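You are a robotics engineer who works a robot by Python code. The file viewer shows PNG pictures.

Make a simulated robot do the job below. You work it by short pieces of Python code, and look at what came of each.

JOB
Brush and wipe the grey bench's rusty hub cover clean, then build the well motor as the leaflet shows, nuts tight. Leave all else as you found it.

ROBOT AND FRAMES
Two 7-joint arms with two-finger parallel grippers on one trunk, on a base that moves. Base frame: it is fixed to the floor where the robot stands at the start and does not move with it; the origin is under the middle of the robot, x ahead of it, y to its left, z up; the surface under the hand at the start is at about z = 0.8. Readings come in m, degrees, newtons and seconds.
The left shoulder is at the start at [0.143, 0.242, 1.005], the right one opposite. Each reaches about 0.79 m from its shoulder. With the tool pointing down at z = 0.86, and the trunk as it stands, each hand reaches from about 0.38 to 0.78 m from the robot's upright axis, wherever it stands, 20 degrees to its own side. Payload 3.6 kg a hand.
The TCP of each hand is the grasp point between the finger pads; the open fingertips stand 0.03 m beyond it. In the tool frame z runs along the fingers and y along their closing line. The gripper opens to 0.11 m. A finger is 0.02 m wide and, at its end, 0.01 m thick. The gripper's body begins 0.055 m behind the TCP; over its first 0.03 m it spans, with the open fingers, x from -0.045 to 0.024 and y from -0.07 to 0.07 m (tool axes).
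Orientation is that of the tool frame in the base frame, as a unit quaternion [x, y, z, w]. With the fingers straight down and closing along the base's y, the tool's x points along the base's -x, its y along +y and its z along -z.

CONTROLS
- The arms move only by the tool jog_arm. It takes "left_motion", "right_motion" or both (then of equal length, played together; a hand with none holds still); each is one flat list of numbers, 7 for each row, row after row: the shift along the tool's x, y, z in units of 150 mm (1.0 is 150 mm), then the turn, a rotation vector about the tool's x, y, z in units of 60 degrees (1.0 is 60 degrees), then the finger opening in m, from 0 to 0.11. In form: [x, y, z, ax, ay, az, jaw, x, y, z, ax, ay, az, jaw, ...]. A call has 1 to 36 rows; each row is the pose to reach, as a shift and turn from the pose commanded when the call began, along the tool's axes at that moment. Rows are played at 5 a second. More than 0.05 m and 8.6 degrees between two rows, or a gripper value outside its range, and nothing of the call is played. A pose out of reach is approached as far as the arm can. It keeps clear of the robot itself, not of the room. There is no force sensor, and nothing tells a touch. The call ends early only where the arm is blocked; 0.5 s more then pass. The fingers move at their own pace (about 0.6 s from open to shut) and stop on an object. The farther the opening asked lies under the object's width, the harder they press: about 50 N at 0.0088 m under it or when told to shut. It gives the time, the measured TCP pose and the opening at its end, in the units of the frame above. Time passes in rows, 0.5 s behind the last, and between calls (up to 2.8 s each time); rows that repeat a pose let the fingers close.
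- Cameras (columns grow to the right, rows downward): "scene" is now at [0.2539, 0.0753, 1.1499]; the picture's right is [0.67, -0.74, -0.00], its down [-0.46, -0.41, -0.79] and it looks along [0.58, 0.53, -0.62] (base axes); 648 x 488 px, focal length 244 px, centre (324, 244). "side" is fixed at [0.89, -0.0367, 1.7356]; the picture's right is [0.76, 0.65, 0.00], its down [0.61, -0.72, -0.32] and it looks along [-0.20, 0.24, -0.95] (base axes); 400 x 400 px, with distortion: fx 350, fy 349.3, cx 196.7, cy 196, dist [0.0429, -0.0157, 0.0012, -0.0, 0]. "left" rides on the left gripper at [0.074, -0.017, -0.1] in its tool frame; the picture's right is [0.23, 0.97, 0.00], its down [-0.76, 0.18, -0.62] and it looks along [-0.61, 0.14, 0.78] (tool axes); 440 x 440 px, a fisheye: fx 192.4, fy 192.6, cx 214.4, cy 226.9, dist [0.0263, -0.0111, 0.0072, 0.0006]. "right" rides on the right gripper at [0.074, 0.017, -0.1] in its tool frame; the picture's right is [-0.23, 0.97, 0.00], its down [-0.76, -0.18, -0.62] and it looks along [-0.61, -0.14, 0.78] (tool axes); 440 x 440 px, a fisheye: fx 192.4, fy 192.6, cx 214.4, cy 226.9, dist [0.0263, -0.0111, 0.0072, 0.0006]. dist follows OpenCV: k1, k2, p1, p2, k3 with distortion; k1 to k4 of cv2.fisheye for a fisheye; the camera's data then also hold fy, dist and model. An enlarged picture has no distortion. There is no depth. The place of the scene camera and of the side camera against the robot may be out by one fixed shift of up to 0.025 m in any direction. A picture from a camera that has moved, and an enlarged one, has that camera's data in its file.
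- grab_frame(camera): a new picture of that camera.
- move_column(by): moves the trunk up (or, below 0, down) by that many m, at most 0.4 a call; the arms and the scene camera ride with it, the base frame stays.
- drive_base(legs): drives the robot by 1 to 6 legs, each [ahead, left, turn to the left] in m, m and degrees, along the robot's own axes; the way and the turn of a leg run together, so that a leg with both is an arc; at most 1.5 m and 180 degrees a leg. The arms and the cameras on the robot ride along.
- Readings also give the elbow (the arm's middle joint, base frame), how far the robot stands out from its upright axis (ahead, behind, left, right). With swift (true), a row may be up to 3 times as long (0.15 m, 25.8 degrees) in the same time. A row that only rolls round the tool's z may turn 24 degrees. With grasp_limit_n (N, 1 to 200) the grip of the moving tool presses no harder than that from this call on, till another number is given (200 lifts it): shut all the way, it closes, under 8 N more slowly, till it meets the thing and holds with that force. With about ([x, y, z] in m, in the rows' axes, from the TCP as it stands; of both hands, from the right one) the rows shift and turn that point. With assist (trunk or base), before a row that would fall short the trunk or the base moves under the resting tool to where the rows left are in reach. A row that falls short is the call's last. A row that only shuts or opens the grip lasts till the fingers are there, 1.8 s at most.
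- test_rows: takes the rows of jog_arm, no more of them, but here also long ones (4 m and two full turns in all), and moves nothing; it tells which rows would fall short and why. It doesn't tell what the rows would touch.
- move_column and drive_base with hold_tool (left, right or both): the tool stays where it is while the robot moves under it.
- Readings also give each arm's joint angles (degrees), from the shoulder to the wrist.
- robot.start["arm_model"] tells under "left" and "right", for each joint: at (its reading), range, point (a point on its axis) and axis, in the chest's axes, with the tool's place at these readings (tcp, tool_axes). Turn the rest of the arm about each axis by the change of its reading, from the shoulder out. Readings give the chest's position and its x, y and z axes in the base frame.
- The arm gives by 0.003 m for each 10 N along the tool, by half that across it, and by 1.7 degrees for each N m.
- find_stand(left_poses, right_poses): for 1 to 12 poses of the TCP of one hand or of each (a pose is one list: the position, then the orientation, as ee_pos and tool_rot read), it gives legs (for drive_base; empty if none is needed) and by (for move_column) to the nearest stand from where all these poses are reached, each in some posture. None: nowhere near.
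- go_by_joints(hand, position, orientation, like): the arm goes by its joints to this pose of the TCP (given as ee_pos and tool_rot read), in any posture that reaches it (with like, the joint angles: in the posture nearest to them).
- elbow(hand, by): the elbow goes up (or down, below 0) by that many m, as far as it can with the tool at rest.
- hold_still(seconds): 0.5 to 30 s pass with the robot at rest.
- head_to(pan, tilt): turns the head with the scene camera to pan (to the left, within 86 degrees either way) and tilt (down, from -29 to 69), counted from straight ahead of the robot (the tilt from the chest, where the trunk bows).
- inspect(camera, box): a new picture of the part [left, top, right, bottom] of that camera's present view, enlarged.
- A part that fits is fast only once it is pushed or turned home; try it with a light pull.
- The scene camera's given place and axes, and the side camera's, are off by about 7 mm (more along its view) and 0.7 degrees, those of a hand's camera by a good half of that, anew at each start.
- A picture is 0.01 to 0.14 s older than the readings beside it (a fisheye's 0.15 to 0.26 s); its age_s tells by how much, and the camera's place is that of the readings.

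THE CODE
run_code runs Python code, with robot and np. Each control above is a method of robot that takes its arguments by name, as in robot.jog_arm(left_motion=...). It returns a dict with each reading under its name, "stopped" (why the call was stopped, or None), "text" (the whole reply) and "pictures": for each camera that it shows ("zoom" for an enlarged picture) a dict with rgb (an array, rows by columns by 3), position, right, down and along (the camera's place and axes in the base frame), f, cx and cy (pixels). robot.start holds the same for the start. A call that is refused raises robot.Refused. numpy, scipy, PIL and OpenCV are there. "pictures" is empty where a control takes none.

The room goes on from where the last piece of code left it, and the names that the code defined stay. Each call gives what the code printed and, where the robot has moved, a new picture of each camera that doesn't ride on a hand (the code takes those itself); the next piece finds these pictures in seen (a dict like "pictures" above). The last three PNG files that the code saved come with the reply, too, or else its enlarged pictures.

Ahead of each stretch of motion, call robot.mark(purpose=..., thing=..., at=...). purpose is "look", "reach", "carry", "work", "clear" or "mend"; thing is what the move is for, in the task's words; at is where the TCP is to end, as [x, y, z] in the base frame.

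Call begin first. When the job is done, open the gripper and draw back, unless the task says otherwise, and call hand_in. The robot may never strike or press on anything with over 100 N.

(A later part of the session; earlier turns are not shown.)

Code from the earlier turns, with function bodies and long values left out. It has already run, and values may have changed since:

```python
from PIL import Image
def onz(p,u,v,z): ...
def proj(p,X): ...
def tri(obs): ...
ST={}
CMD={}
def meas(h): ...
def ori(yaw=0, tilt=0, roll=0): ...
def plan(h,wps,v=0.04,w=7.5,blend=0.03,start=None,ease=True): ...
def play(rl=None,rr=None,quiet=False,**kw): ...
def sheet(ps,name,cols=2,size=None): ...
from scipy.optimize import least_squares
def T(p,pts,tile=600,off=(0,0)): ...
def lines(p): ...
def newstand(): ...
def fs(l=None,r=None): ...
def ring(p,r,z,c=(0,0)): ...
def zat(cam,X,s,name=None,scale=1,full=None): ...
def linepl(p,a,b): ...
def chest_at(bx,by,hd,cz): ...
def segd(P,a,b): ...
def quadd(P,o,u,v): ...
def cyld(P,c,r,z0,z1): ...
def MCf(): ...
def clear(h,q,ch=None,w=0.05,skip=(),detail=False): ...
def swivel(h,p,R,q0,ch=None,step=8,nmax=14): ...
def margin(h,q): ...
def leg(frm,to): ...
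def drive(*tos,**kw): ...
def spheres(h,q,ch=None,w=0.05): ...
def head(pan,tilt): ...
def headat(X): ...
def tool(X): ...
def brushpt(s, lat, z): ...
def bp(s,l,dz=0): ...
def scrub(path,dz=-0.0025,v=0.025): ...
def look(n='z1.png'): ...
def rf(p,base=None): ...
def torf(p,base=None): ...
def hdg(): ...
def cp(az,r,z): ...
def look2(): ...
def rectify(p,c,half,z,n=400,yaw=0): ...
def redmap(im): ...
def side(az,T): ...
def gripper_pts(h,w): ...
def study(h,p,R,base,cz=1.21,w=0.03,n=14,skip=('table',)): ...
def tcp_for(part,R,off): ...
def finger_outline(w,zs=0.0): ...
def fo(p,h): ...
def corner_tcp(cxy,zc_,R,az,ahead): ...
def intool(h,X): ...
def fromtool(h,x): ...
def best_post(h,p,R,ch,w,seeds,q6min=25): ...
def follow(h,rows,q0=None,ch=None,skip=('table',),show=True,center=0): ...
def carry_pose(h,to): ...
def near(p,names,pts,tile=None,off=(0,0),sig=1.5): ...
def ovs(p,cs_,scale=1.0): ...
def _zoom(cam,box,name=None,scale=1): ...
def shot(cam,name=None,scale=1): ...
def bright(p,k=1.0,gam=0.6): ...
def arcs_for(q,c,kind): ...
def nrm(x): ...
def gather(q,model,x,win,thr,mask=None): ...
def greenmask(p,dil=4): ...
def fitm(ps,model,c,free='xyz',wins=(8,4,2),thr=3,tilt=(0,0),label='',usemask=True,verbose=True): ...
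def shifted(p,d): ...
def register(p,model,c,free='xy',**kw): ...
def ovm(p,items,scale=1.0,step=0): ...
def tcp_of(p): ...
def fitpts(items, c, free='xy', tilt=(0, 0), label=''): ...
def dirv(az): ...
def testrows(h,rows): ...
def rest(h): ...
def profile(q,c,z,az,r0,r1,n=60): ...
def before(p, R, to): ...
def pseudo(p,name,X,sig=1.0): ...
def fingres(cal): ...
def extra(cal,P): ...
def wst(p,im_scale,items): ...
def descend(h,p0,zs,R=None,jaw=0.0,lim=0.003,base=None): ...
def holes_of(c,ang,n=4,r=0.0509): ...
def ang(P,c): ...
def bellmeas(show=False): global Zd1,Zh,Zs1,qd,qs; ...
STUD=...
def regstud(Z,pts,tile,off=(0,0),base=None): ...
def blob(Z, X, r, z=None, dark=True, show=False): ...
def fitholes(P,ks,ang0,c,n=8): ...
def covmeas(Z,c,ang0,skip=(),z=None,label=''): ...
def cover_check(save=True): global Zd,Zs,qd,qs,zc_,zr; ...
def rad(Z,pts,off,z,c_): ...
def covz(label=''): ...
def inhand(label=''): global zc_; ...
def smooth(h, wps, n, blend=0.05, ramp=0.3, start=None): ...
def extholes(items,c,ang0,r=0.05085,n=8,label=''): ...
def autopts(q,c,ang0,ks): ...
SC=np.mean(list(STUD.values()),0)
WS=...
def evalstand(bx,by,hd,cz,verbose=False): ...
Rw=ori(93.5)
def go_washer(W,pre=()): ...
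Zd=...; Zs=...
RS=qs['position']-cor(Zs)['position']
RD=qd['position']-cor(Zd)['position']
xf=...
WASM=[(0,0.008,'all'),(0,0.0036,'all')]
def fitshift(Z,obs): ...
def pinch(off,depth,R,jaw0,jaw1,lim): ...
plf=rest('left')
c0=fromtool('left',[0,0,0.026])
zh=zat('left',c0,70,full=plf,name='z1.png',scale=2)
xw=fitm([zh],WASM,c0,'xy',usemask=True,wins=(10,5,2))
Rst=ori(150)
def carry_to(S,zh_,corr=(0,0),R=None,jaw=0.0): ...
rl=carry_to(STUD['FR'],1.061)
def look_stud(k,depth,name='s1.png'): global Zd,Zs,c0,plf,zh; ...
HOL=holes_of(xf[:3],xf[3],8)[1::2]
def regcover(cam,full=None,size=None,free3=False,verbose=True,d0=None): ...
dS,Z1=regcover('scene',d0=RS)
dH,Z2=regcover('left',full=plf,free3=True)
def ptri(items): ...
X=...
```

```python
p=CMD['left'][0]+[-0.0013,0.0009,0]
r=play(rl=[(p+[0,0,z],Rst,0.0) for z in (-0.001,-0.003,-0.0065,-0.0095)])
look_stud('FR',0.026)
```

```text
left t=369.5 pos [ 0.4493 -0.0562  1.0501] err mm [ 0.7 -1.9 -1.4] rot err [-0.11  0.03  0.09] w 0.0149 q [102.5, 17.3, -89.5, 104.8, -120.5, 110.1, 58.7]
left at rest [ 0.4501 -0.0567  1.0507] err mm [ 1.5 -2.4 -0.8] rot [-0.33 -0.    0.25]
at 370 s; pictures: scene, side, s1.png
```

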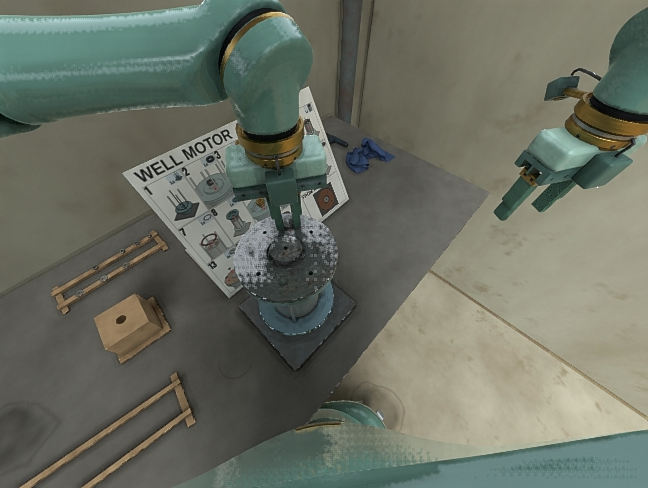

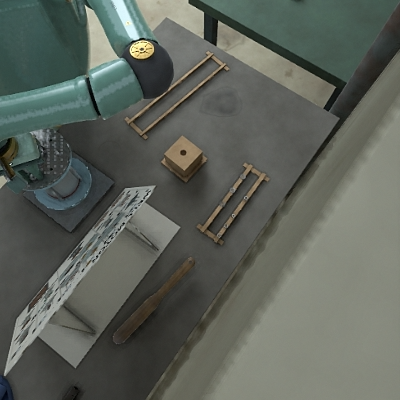

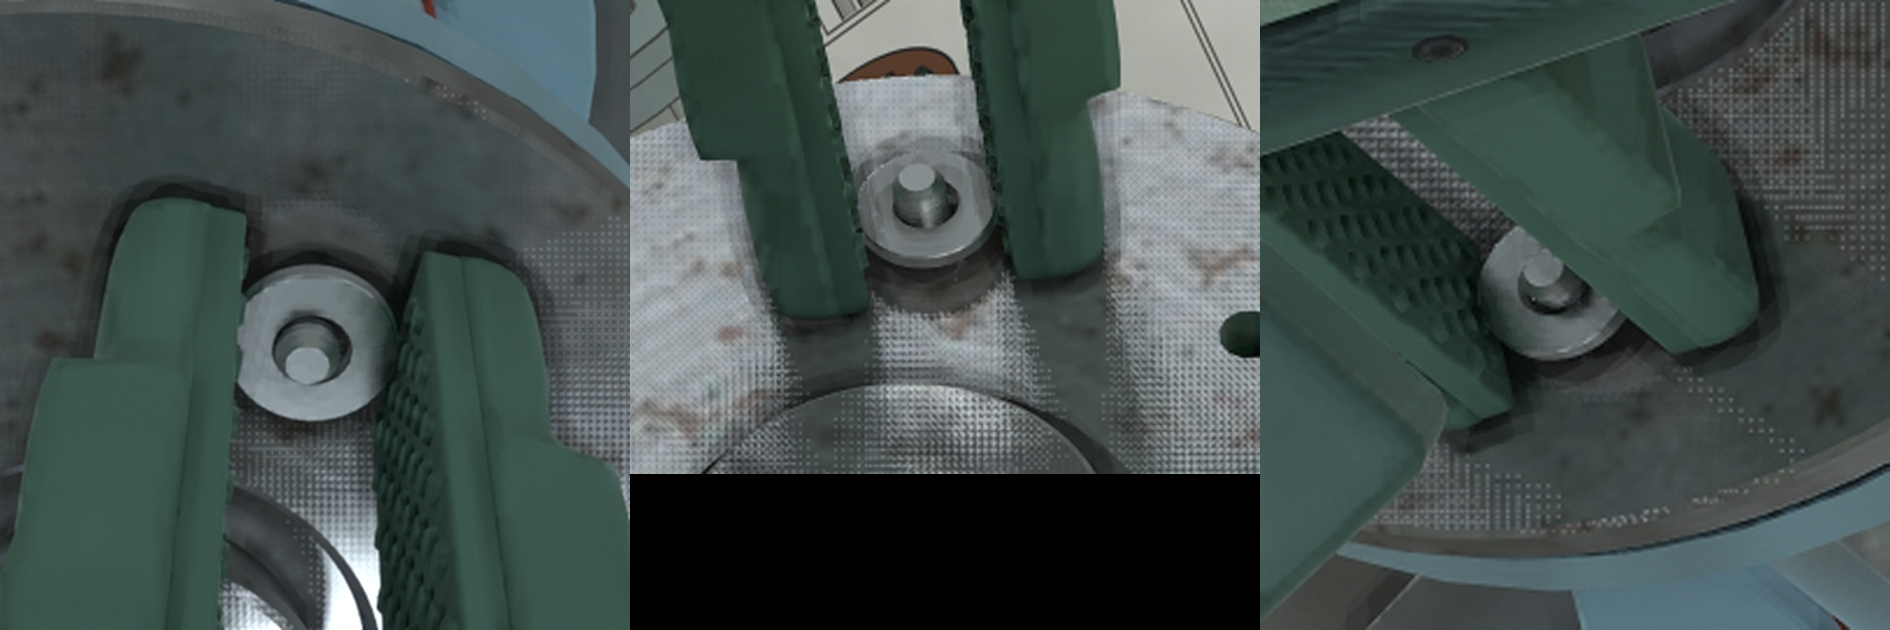

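```python
def release_and_go(W,corr=(-0.0025,0.0002),zt=0.8362,R=None,jaw=0.026,jopen=0.023,thing='washer'):
    R=R or Rw; p,R0=CMD['left']; G=np.array([W[0]+corr[0],W[1]+corr[1],zt])
    robot.mark(purpose='clear',thing=thing,at=[float(v) for v in p+[0,0,0.03]])
    play(rl=[(p,R0,jopen),(p+[0,0,0.002],R0,jopen)],quiet=True)
    wps=[(p+[0,0.004,0.035],None,jopen),(np.array([0.50,0.11,1.085]),ori(130),jaw),(np.array([0.66,max(W[1],0.225),0.99]),ori(100),jaw),(G+[-0.006,0.006,0.055],R,jaw),(G+[0,0,0.02],R,jaw)]
    rl=plan('left',wps,blend=0.05)+[(G+[0,0,z],R,jaw) for z in (0.009,0.002,0,0)]
    follow('left',rl[1:])
    if not testrows('left',rl): return None
    robot.mark(purpose='reach',thing=thing,at=[float(v) for v in G])
    return play(rl=rl)
def see_washer(W):
    global zh,plf
    plf=rest('left'); c=fromtool('left',[0,0,0.026]); zh=zat('left',c,70,full=plf)
    x=fitm([zh],WASM,c,'xy',usemask=True,wins=(16,8,4,2)); o=intool('left',x[:3]); print('washer in tool',o)
    return x,o
r=release_and_go(WS[2]); x,o=see_washer(WS[2])
Zs=zat('scene',SC,115)
sheet([ovm(zh,[(WASM,x,'red')],scale=2),Zs],'s1.png',cols=2,size=800)
```

```text
end q [  86.   57. -107.   75. -110.   74.  -51.] min margin 14 max err 0.0000 {'leaf': (0.033, 0.098), 'rotor': (0.054, 0.156), 'studs': (0.025, 0.196), 'stator': (0.078, 0.25), 'wall': (0.074, 0.1), 'bell': (0.044, 0.216), 'cover': (0.028, 0.2)}
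left every row is in reach
left t=374.9 pos [0.7681 0.2138 0.8365] err mm [ 1.  -2.4  0.3] rot err [ 0.08  0.08 -0.01] w 0.0271 q [85.3, 55.8, -106.6, 74.3, -110.1, 73.9, -51.1]
left at rest [0.7687 0.2148 0.8366] err mm [ 1.7 -1.4  0.4] rot [0.07 0.15 0.1 ]
 c [0.769  0.2152 0.8106]  n [[119, 120]] med 0.83 inl 0.58
washer in tool [-0.0004 -0.0004  0.026 ]
at 375 s; pictures: scene, side, s1.png
```

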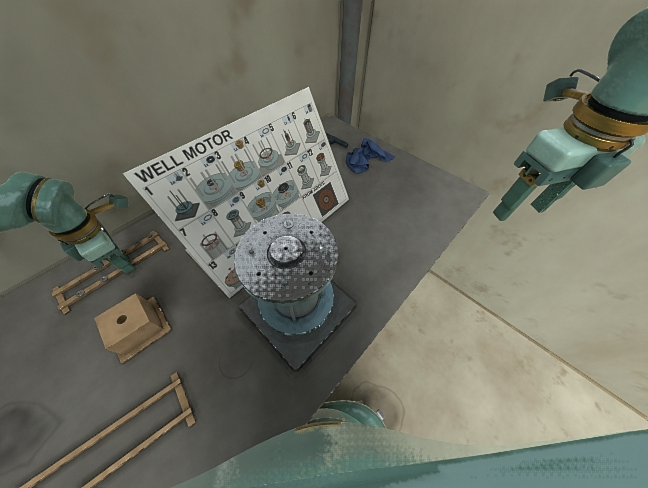

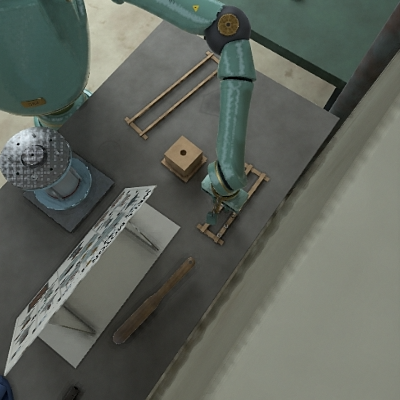

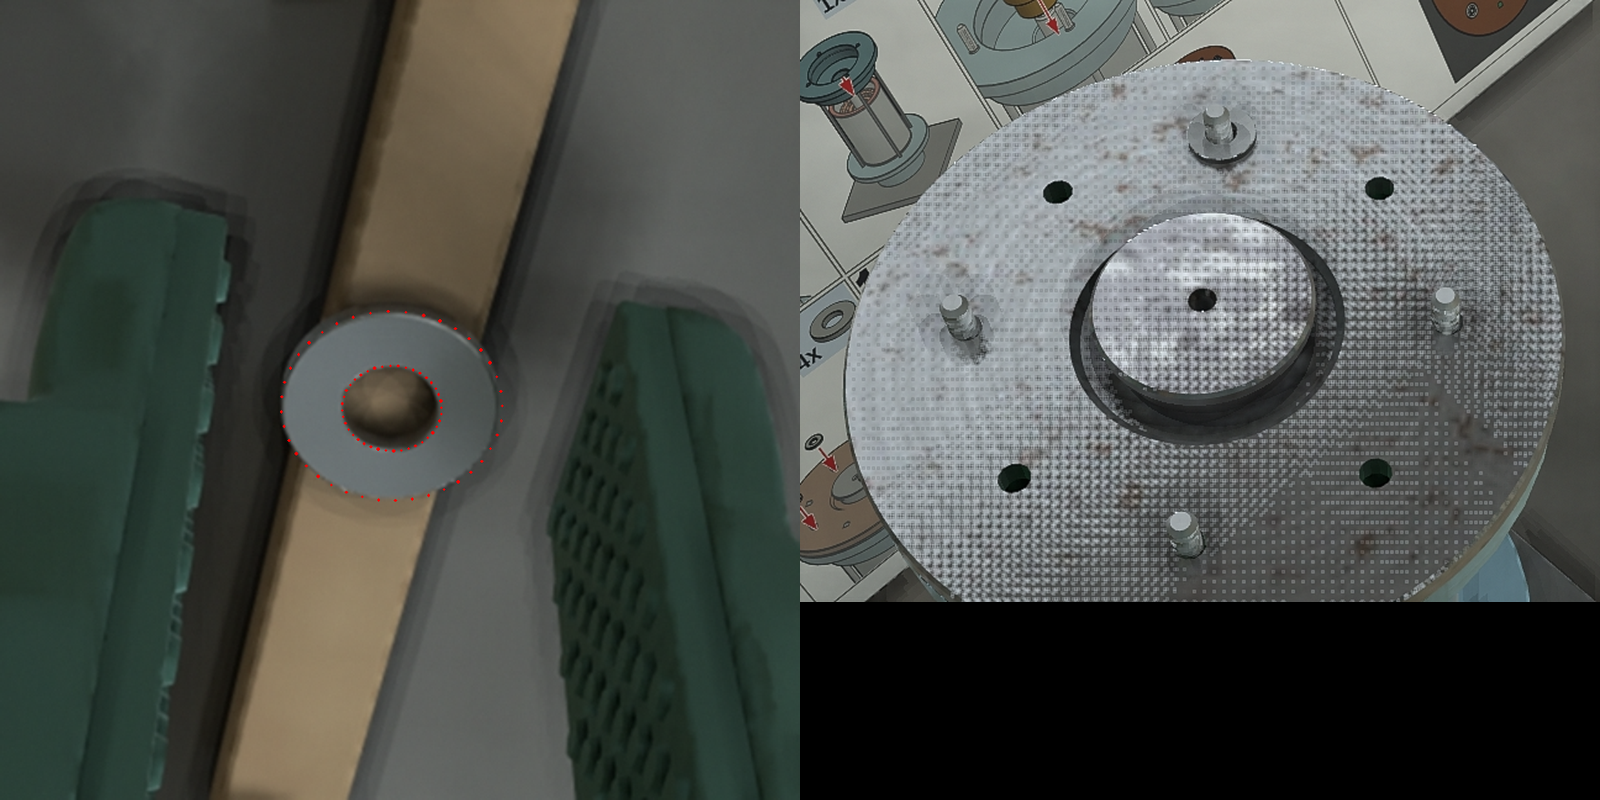

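```python
def grip_and_carry(k,corr=(-0.0013,0.0009),zh_=1.061):
    p,R0=CMD['left']
    play(rl=[(p,R0,0.0),(p,R0,0.0)],grasp_limit_n=12)
    if not 0.013<ST['left_gripper_width']<0.0165: print('bad grip'); return False
    rl=carry_to(STUD[k],zh_,corr); follow('left',rl)
    if not testrows('left',rl): return False
    robot.mark(purpose='carry',thing='washer',at=[float(STUD[k][0]),float(STUD[k][1]),1.0515])
    play(rl=rl); look_stud(k,0.026); return True
ok=grip_and_carry('NR')
```

```text
left t=376.3 pos [0.7679 0.2142 0.8365] err mm [ 0.8 -2.   0.3] rot err [-0.08 -0.08 -0.01] w 0.0151 q [85.2, 56.0, -106.5, 74.6, -110.2, 73.7, -51.0]
end q [ 103.    9.  -88.  108. -119.  111.   70.] min margin 14 max err 0.0000 {'leaf': (0.038, 0.096), 'rotor': (0.07, 0.174), 'studs': (0.001, 0.17), 'stator': (0.053, 0.225), 'wall': (0.074, 0.1), 'bell': (0.019, 0.191), 'cover': (0.011, 0.176)}
left every row is in reach
left t=380.7 pos [ 0.379  -0.0597  1.0605] err mm [ 2.  -1.4 -0.5] rot err [-0.08  0.14 -0.02] w 0.0151 q [102.5, 9.3, -87.5, 108.4, -120.4, 111.5, 69.6]
left at rest [ 0.3798 -0.0578  1.0617] err mm [2.8 0.5 0.7] rot [-0.07  0.09  0.04]
at 381 s; pictures: scene, side, s1.png
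```

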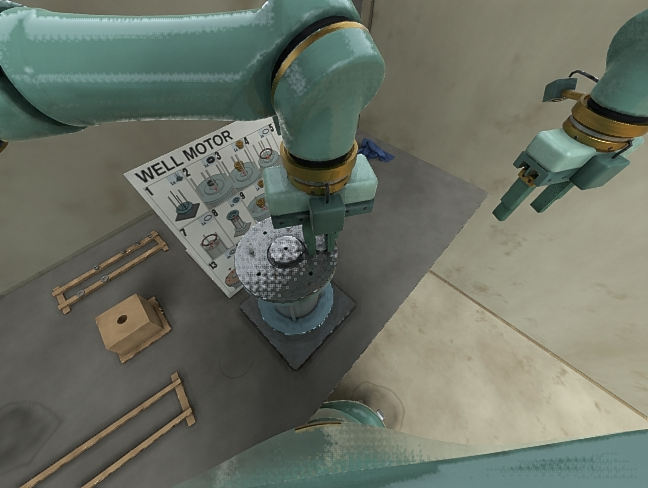

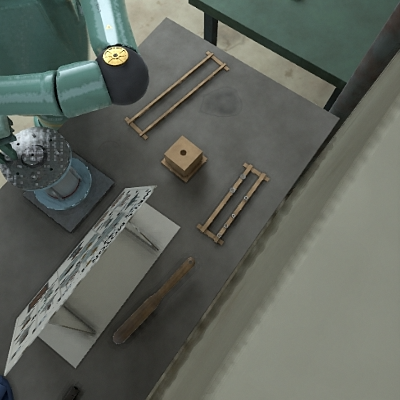

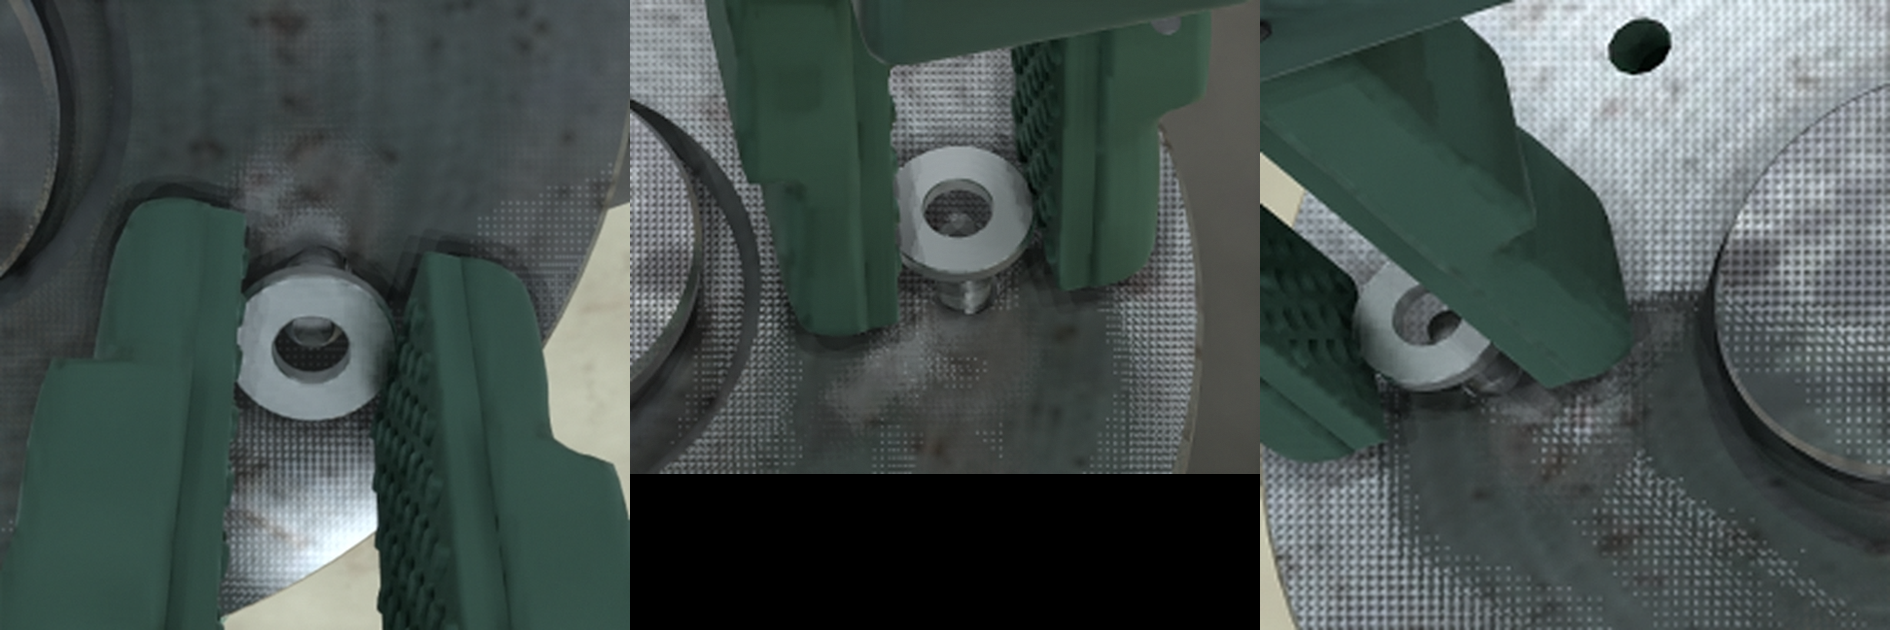

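```python
def locate(k,ph,ps,pd):
    dS,_=regcover('scene',d0=RS); dH,_=regcover('left',full=plf,free3=True)
    it=[]
    if ph and dH is not None: it.append((shifted(zh,dH),T(zh,[ph],630)[0]))
    if ps: it.append((shifted(Zs,RS if dS is None else dS),T(Zs,[ps],630,(630,0))[0]))
    if pd: it.append((shifted(Zd,RD),T(Zd,[pd],630,(1260,0))[0]))
    X=ptri(it); d=STUD[k]-X; print('to go mm',np.round(d*1000,2)); return d
def slide(d):
    p=CMD['left'][0]+[d[0],d[1],0]; zz=d[2]-0.0045
    play(rl=[(p+[0,0,z],CMD['left'][1],0.0) for z in (-0.001,zz*0.33,zz*0.68,zz)]); look_stud('',0.026)
d=locate('NR',(311,349),(958,208),(1429,317))
if np.linalg.norm(d[:2])<0.002: slide(d)
```

```text
scene holes 3 shift mm [-0.76  0.43  0.  ] res 0.1
left holes 3 shift mm [-0.98 -1.61  0.13] res 0.1
tri [ 0.3787 -0.0592  1.0348] [0.6  0.08 0.57]
to go mm [-0.43 -0.02 -4.48]
left t=381.7 pos [ 0.3779 -0.0595  1.0508] err mm [ 1.3 -1.2 -1.2] rot err [-0.08  0.14 -0.02] w 0.0151 q [101.6, 9.2, -88.2, 108.6, -121.1, 110.8, 70.2]
left at rest [ 0.3778 -0.0602  1.0507] err mm [ 1.2 -1.9 -1.3] rot [-0.06  0.12 -0.03]
at 382 s; pictures: scene, side, s1.png
```

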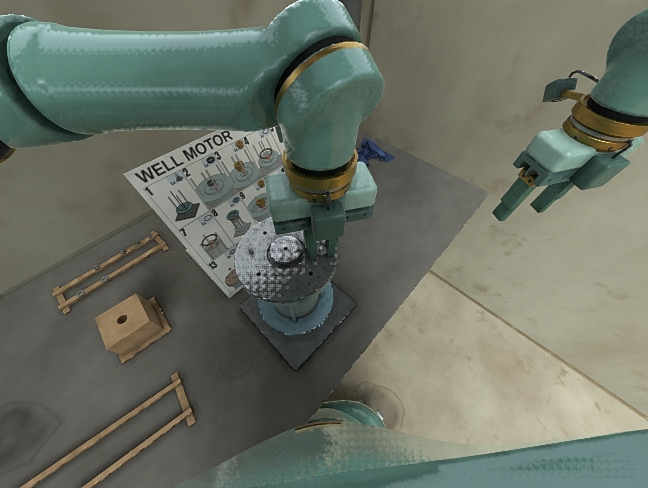

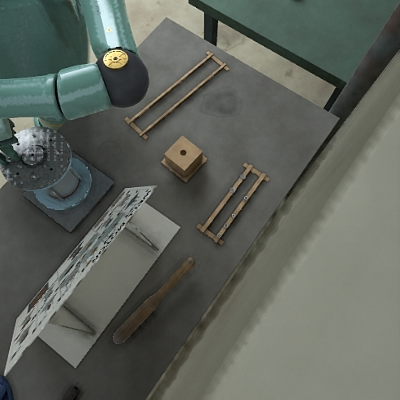

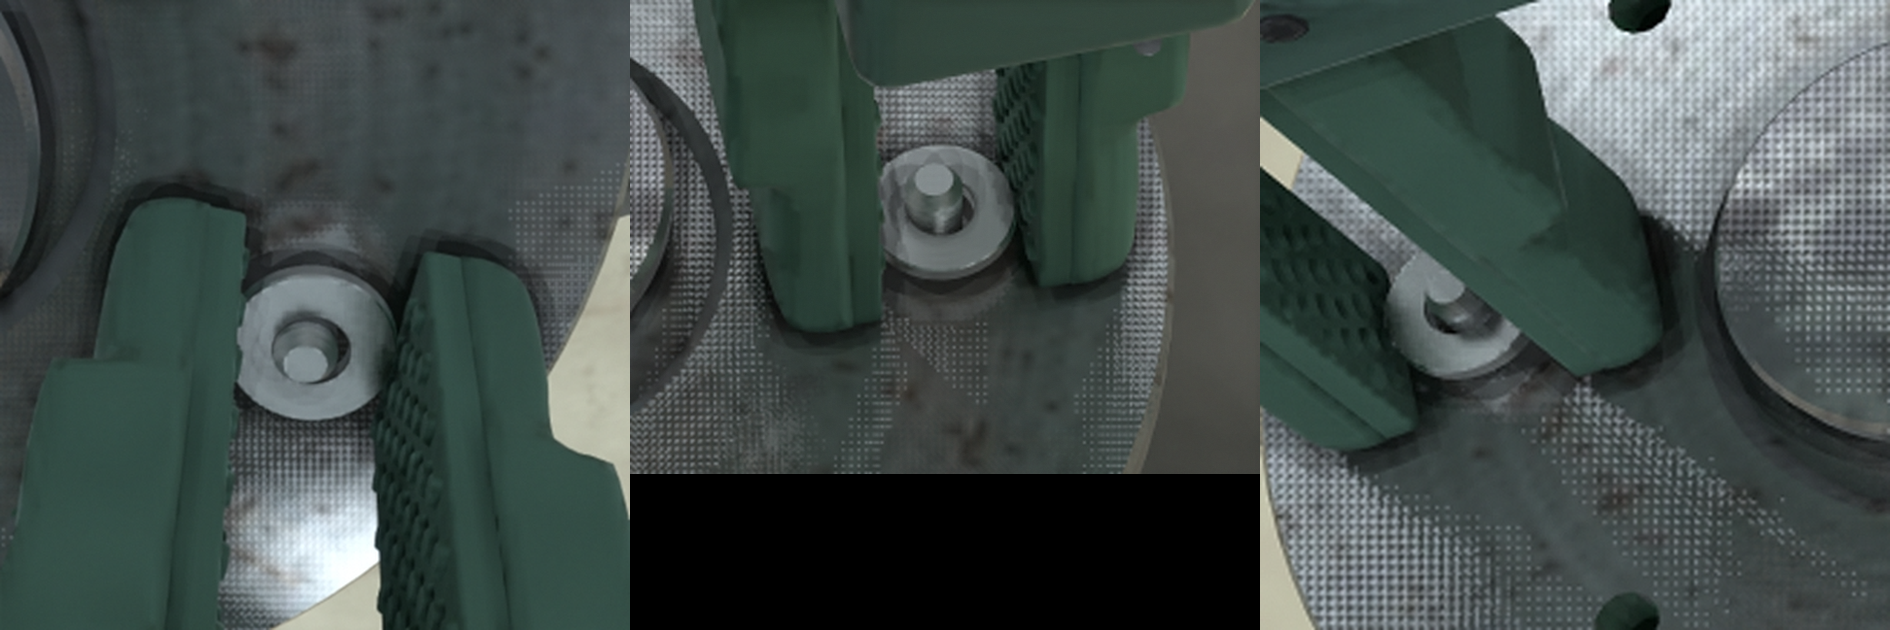

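```python
r=release_and_go(WS[1]); x,o=see_washer(WS[1])
Image.fromarray(np.asarray(ovm(zh,[(WASM,x,'red')],scale=1.5))).save('z1.png')
if r and not r['stopped'] and abs(o[0])<0.003 and abs(o[1])<0.002:
    ok=grip_and_carry('FL',corr=(-0.0014,0.0013))
```

```text
end q [  87.   63. -110.   79. -109.   71.  -53.] min margin 13 max err 0.0000 {'leaf': (0.063, 0.14), 'rotor': (0.053, 0.154), 'studs': (0.025, 0.195), 'stator': (0.078, 0.25), 'wall': (0.074, 0.1), 'bell': (0.044, 0.216), 'cover': (0.027, 0.199)}
left every row is in reach
left t=387.4 pos [0.766  0.2656 0.8381] err mm [ 1.7 -0.8  1.9] rot err [-0.09  0.24  0.39] w 0.0256 q [85.4, 63.1, -108.2, 78.4, -109.3, 71.5, -53.3]
left at rest [0.7665 0.2661 0.8378] err mm [ 2.2 -0.3  1.6] rot [-0.09 -0.    0.42]
 c [0.7677 0.2646 0.8118]  n [[106, 120]] med 0.74 inl 0.58
washer in tool [ 0.0016 -0.0011  0.026 ]
left t=388.8 pos [0.7664 0.2656 0.8371] err mm [ 2.1 -0.8  0.9] rot err [-0.    0.16 -0.1 ] w 0.0151 q [85.5, 63.1, -108.2, 78.3, -109.3, 71.6, -53.9]
end q [ 104.   28.  -89.  121. -119.  111.   64.] min margin 12 max err 0.0000 {'leaf': (0.071, 0.139), 'rotor': (0.069, 0.172), 'studs': (0.001, 0.17), 'stator': (0.053, 0.225), 'wall': (0.073, 0.099), 'bell': (0.019, 0.191), 'cover': (0.011, 0.176)}
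left every row is in reach
left t=392.8 pos [0.446  0.0161 1.0613] err mm [ 1.2 -1.6  0.3] rot err [-0.17 -0.19 -0.02] w 0.0138 q [103.3, 28.3, -87.9, 120.9, -119.4, 111.6, 63.1]
left at rest [0.4463 0.018  1.062 ] err mm [1.5 0.3 1. ] rot [-0.07 -0.06  0.04]
at 393 s; pictures: scene, side, z1.png, s1.png
```

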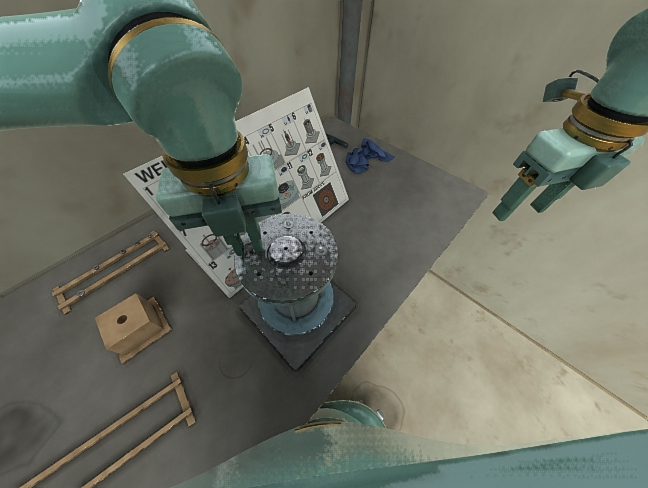

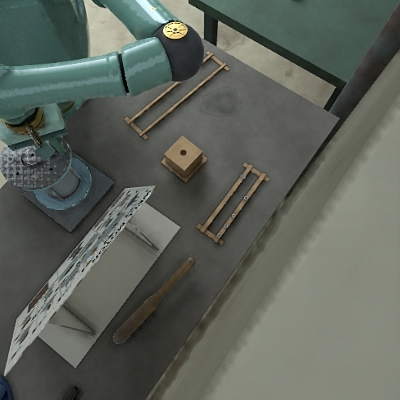

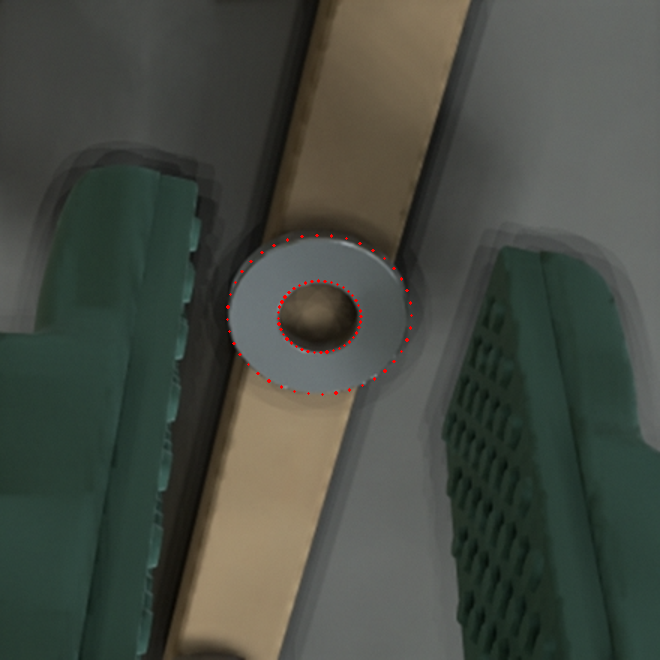

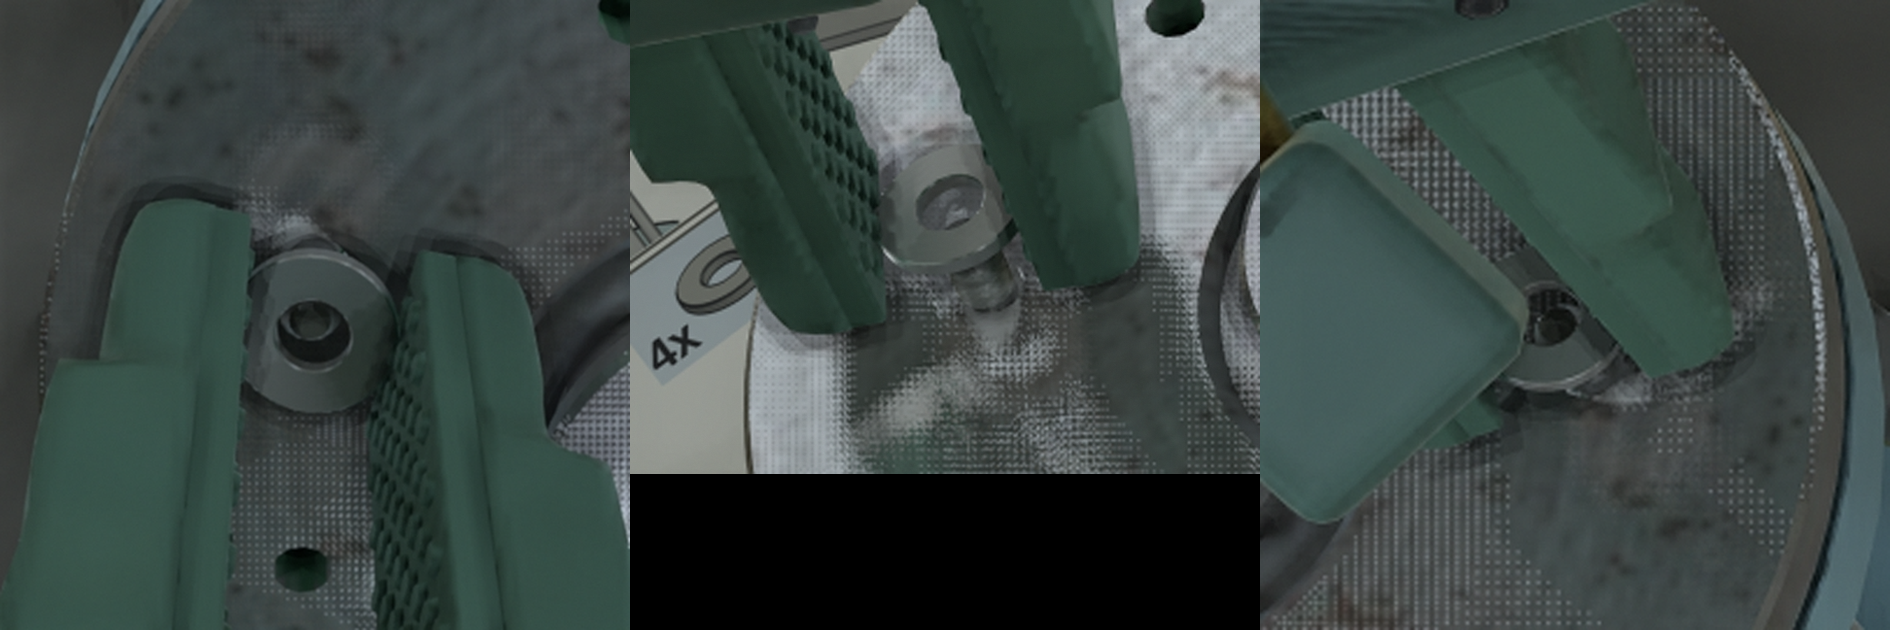

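```python
d=locate('FL',(314,336),(951,202),(1548,318))
dS,_=regcover('scene',d0=RS,verbose=False); dH,_=regcover('left',full=plf,free3=True,verbose=False)
X=STUD['FL']-d
qh=shifted(zh,dH); qs=shifted(Zs,dS)
xt=fitpts([(qh,0,0.0036,T(zh,[(276,335),(352,338),(313,299),(314,374),(287,308),(340,363)],630)),(qh,0,0.008,T(zh,[(315,256),(318,412),(396,335),(262,275),(260,388),(372,388)],630)),
 (qs,0,0.0036,T(Zs,[(917,207),(986,195),(955,174),(945,230)],630,(630,0))),(qs,0,0.008,T(Zs,[(950,141),(935,266),(895,170),(985,245),(890,245)],630,(630,0)))],X,'xyzab',label='washer')
print(meas('left')[1].inv().apply(nrm(xt)))
```

```text
scene holes 4 shift mm [-0.73  0.51  0.  ] res 1.0
left holes 4 shift mm [ 0.29 -2.05  0.33] res 0.8
tri [0.4472 0.0159 1.0348] [0.36 0.22 0.27]
to go mm [-1.    0.51 -4.51]
washer [0.4471 0.0159 1.0352] [5.92 3.19] res [ 1.8 -0.7 -1.2 -2.1 -0.1 -0.8 -0.   0.1  1.9  3.7  3.3  2.6 -1.1  1.7  2.2 -1.9  1.1 -2.4 -1.6  3.6  3.5]
[ 0.0628 -0.0986 -0.9931]
at 393 s; pictures: 966_zoom.png, 968_zoom.png, 969_zoom.png
```

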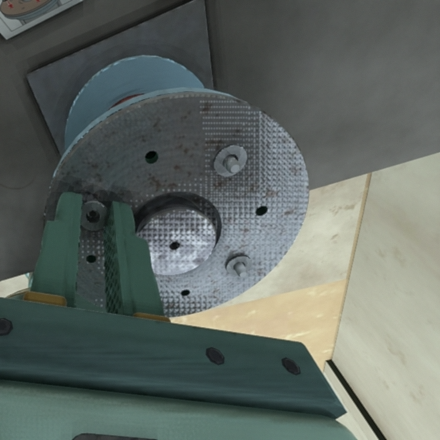

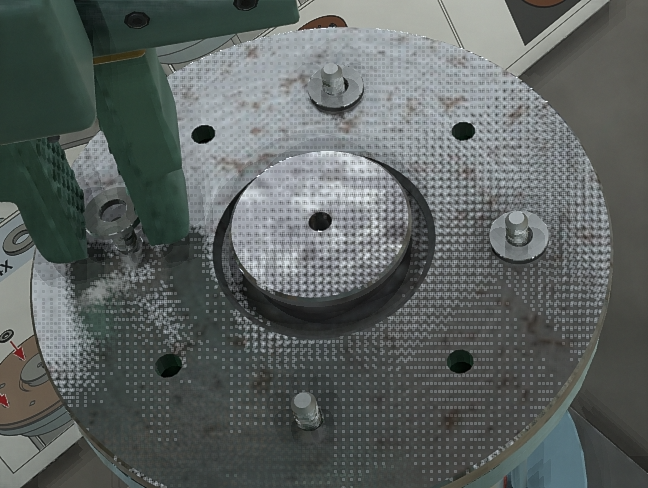

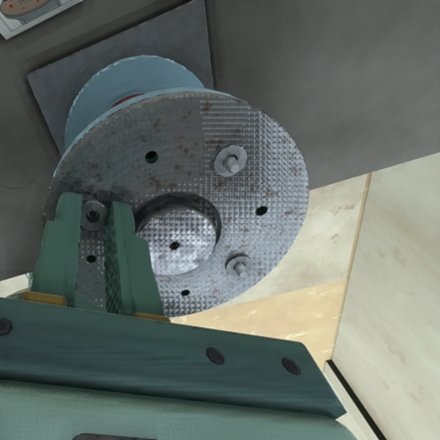

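```python
slide(d+[0.0002,0.0003,0])
```

```text
left t=393.8 pos [0.4446 0.0166 1.0509] err mm [ 0.6 -1.9 -1.1] rot err [-0.17 -0.19 -0.02] w 0.0138 q [102.1, 28.4, -88.7, 121.3, -120.4, 110.8, 63.8]
left at rest [0.4463 0.0181 1.0539] err mm [ 2.3 -0.4  1.9] rot [-0.02 -0.05  0.12]
at 394 s; pictures: scene, side, s1.png
```

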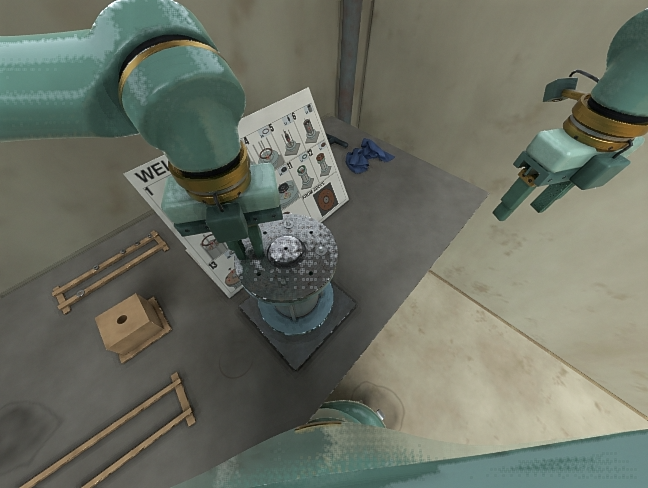

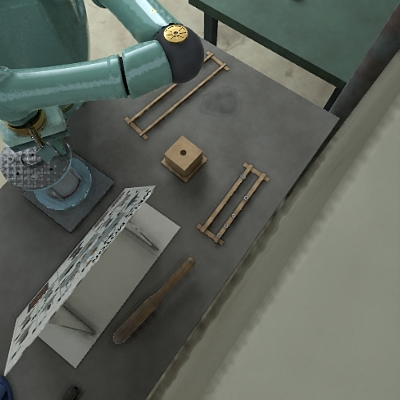

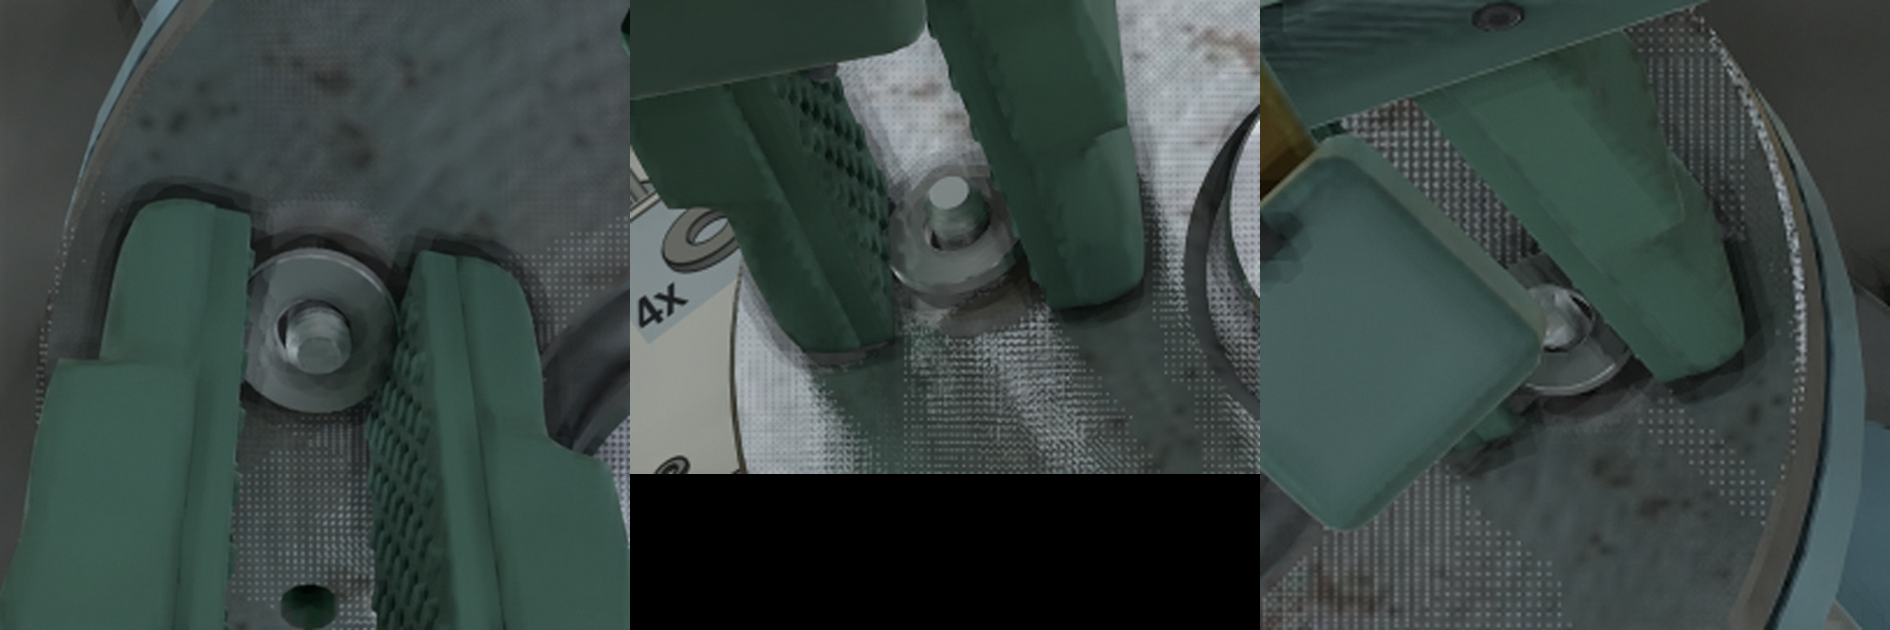

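```python
r=release_and_go(WS[0],corr=(-0.002,-0.0004),zt=0.835); x,o=see_washer(WS[0])
Z1=zat('scene',SC,115)
sheet([ovm(zh,[(WASM,x,'red')],scale=1.5),Z1],'z1.png',cols=2,size=700)
if r and not r['stopped'] and abs(o[0])<0.003 and abs(o[1])<0.002:
    ok=grip_and_carry('NL',corr=(-0.0016,0.0012))
```

```text
end q [  89.   69. -114.   81. -106.   68.  -57.] min margin 11 max err 0.0000 {'rotor': (0.057, 0.158), 'studs': (0.026, 0.197), 'wall': (0.073, 0.099), 'bell': (0.044, 0.216), 'cover': (0.036, 0.206)}
left every row is in reach
left t=398.9 pos [0.7627 0.3159 0.8332] err mm [ 0.9  0.1 -1.8] rot err [-0.   -0.   -0.18] w 0.0263 q [86.5, 69.0, -111.7, 80.1, -107.1, 68.3, -57.4]
left at rest [0.7642 0.3156 0.8351] err mm [ 2.4 -0.3  0.1] rot [-0.01  0.03 -0.11]
 c [0.7642 0.3161 0.8091]  n [[120, 120]] med 0.32 inl 0.86
washer in tool [-0.0005 -0.0001  0.026 ]
left t=400.3 pos [0.7632 0.316  0.8329] err mm [ 1.4  0.2 -2.1] rot err [ 0.08  0.08 -0.01] w 0.015 q [86.4, 68.9, -111.7, 79.8, -106.9, 68.4, -57.6]
end q [ 103.   18.  -87.  125. -119.  110.   78.] min margin 11 max err 0.0000 {'rotor': (0.072, 0.176), 'studs': (0.001, 0.17), 'stator': (0.053, 0.225), 'wall': (0.072, 0.099), 'bell': (0.019, 0.191), 'cover': (0.011, 0.176)}
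left every row is in reach
left t=404.7 pos [0.3731 0.012  1.0606] err mm [ 0.1 -1.7 -0.4] rot err [ 0.14  0.08 -0.13] w 0.015 q [103.8, 18.3, -87.1, 125.3, -117.4, 110.0, 78.1]
left at rest [0.3726 0.0133 1.06  ] err mm [-0.4 -0.4 -1. ] rot [ 0.09  0.28 -0.11]
at 405 s; pictures: scene, side, z1.png, s1.png
```

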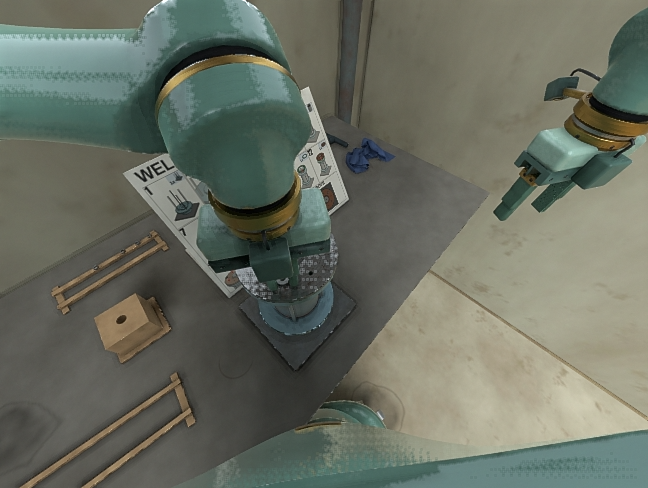

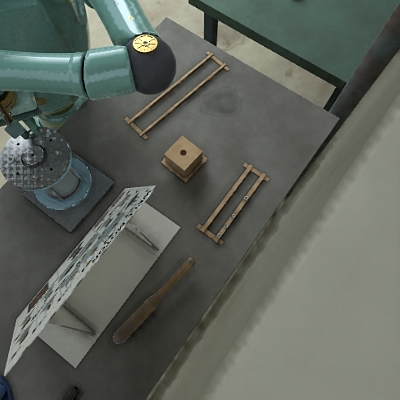

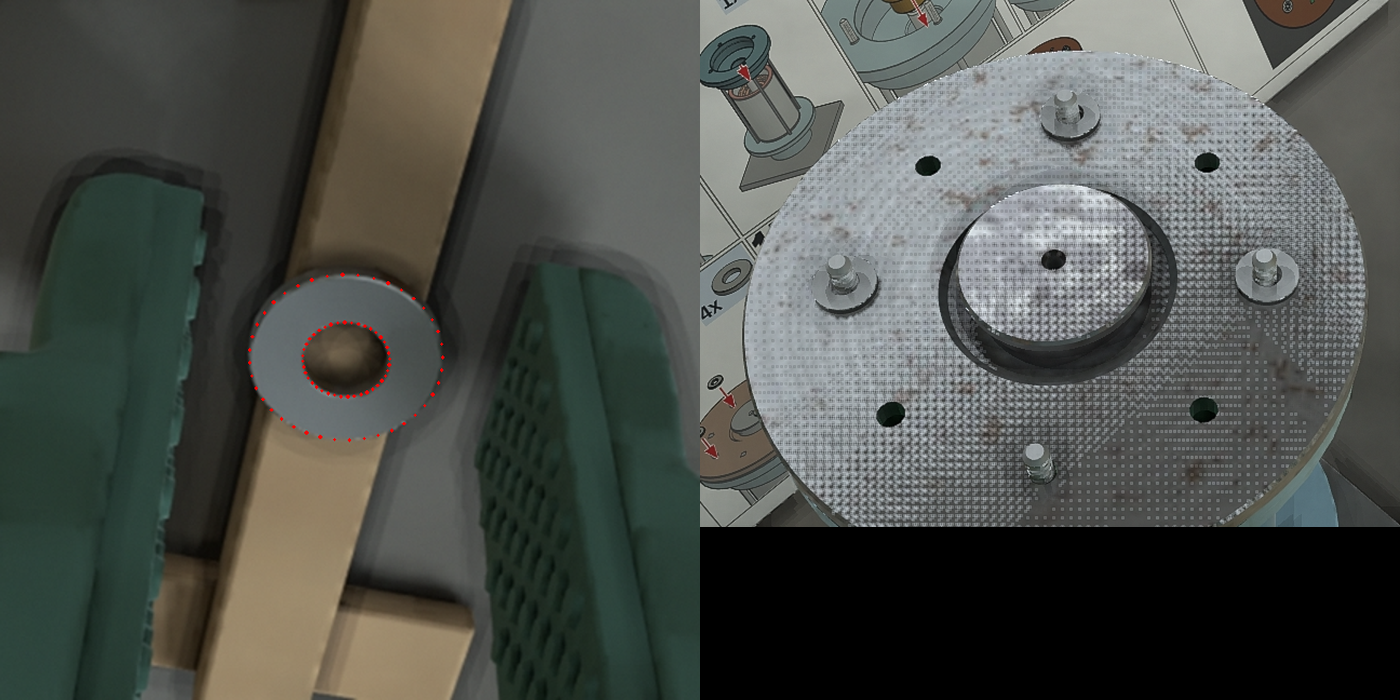

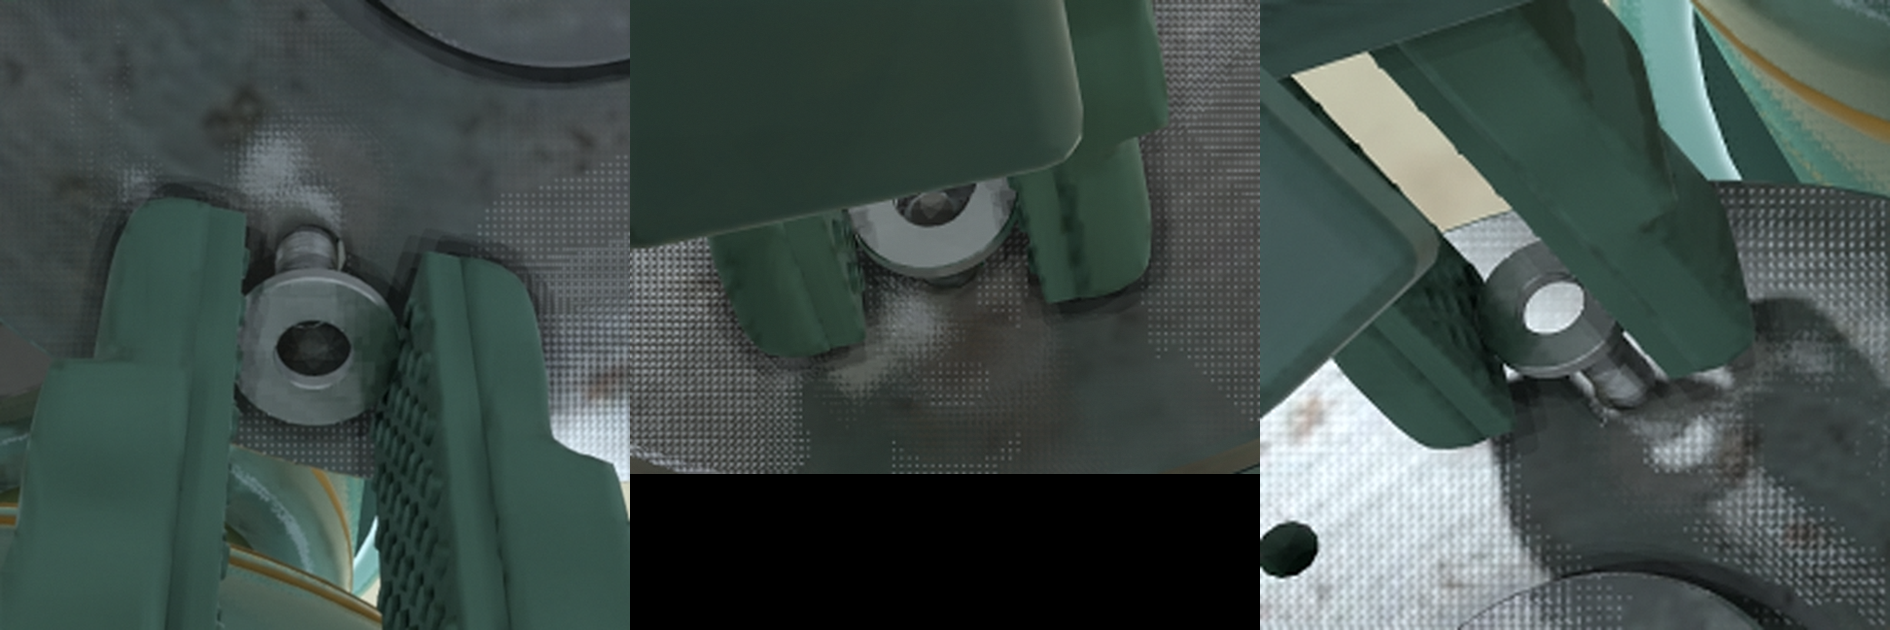

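```python
d=locate('NL',(313,355),(933,197),(1549,302))
if np.linalg.norm(d[:2])<0.003: slide(d+[0,0,0.0004])
```

```text
scene holes 1 shift mm [-0.72  0.42  0.  ] res 0.0
left holes 4 shift mm [-0.02 -0.83  1.61] res 0.1
tri [0.3725 0.0126 1.0363] [0.41 0.27 0.4 ]
to go mm [ 2.08 -0.07 -6.05]
left t=405.7 pos [0.3744 0.0118 1.0518] err mm [-0.7 -1.8  0.9] rot err [ 0.06  0.22 -0.27] w 0.0151 q [103.0, 18.7, -88.0, 125.3, -118.4, 109.2, 77.9]
left at rest [0.3763 0.0129 1.0533] err mm [ 1.2 -0.7  2.4] rot [ 0.07  0.28 -0.15]
at 406 s; pictures: scene, side, s1.png
```

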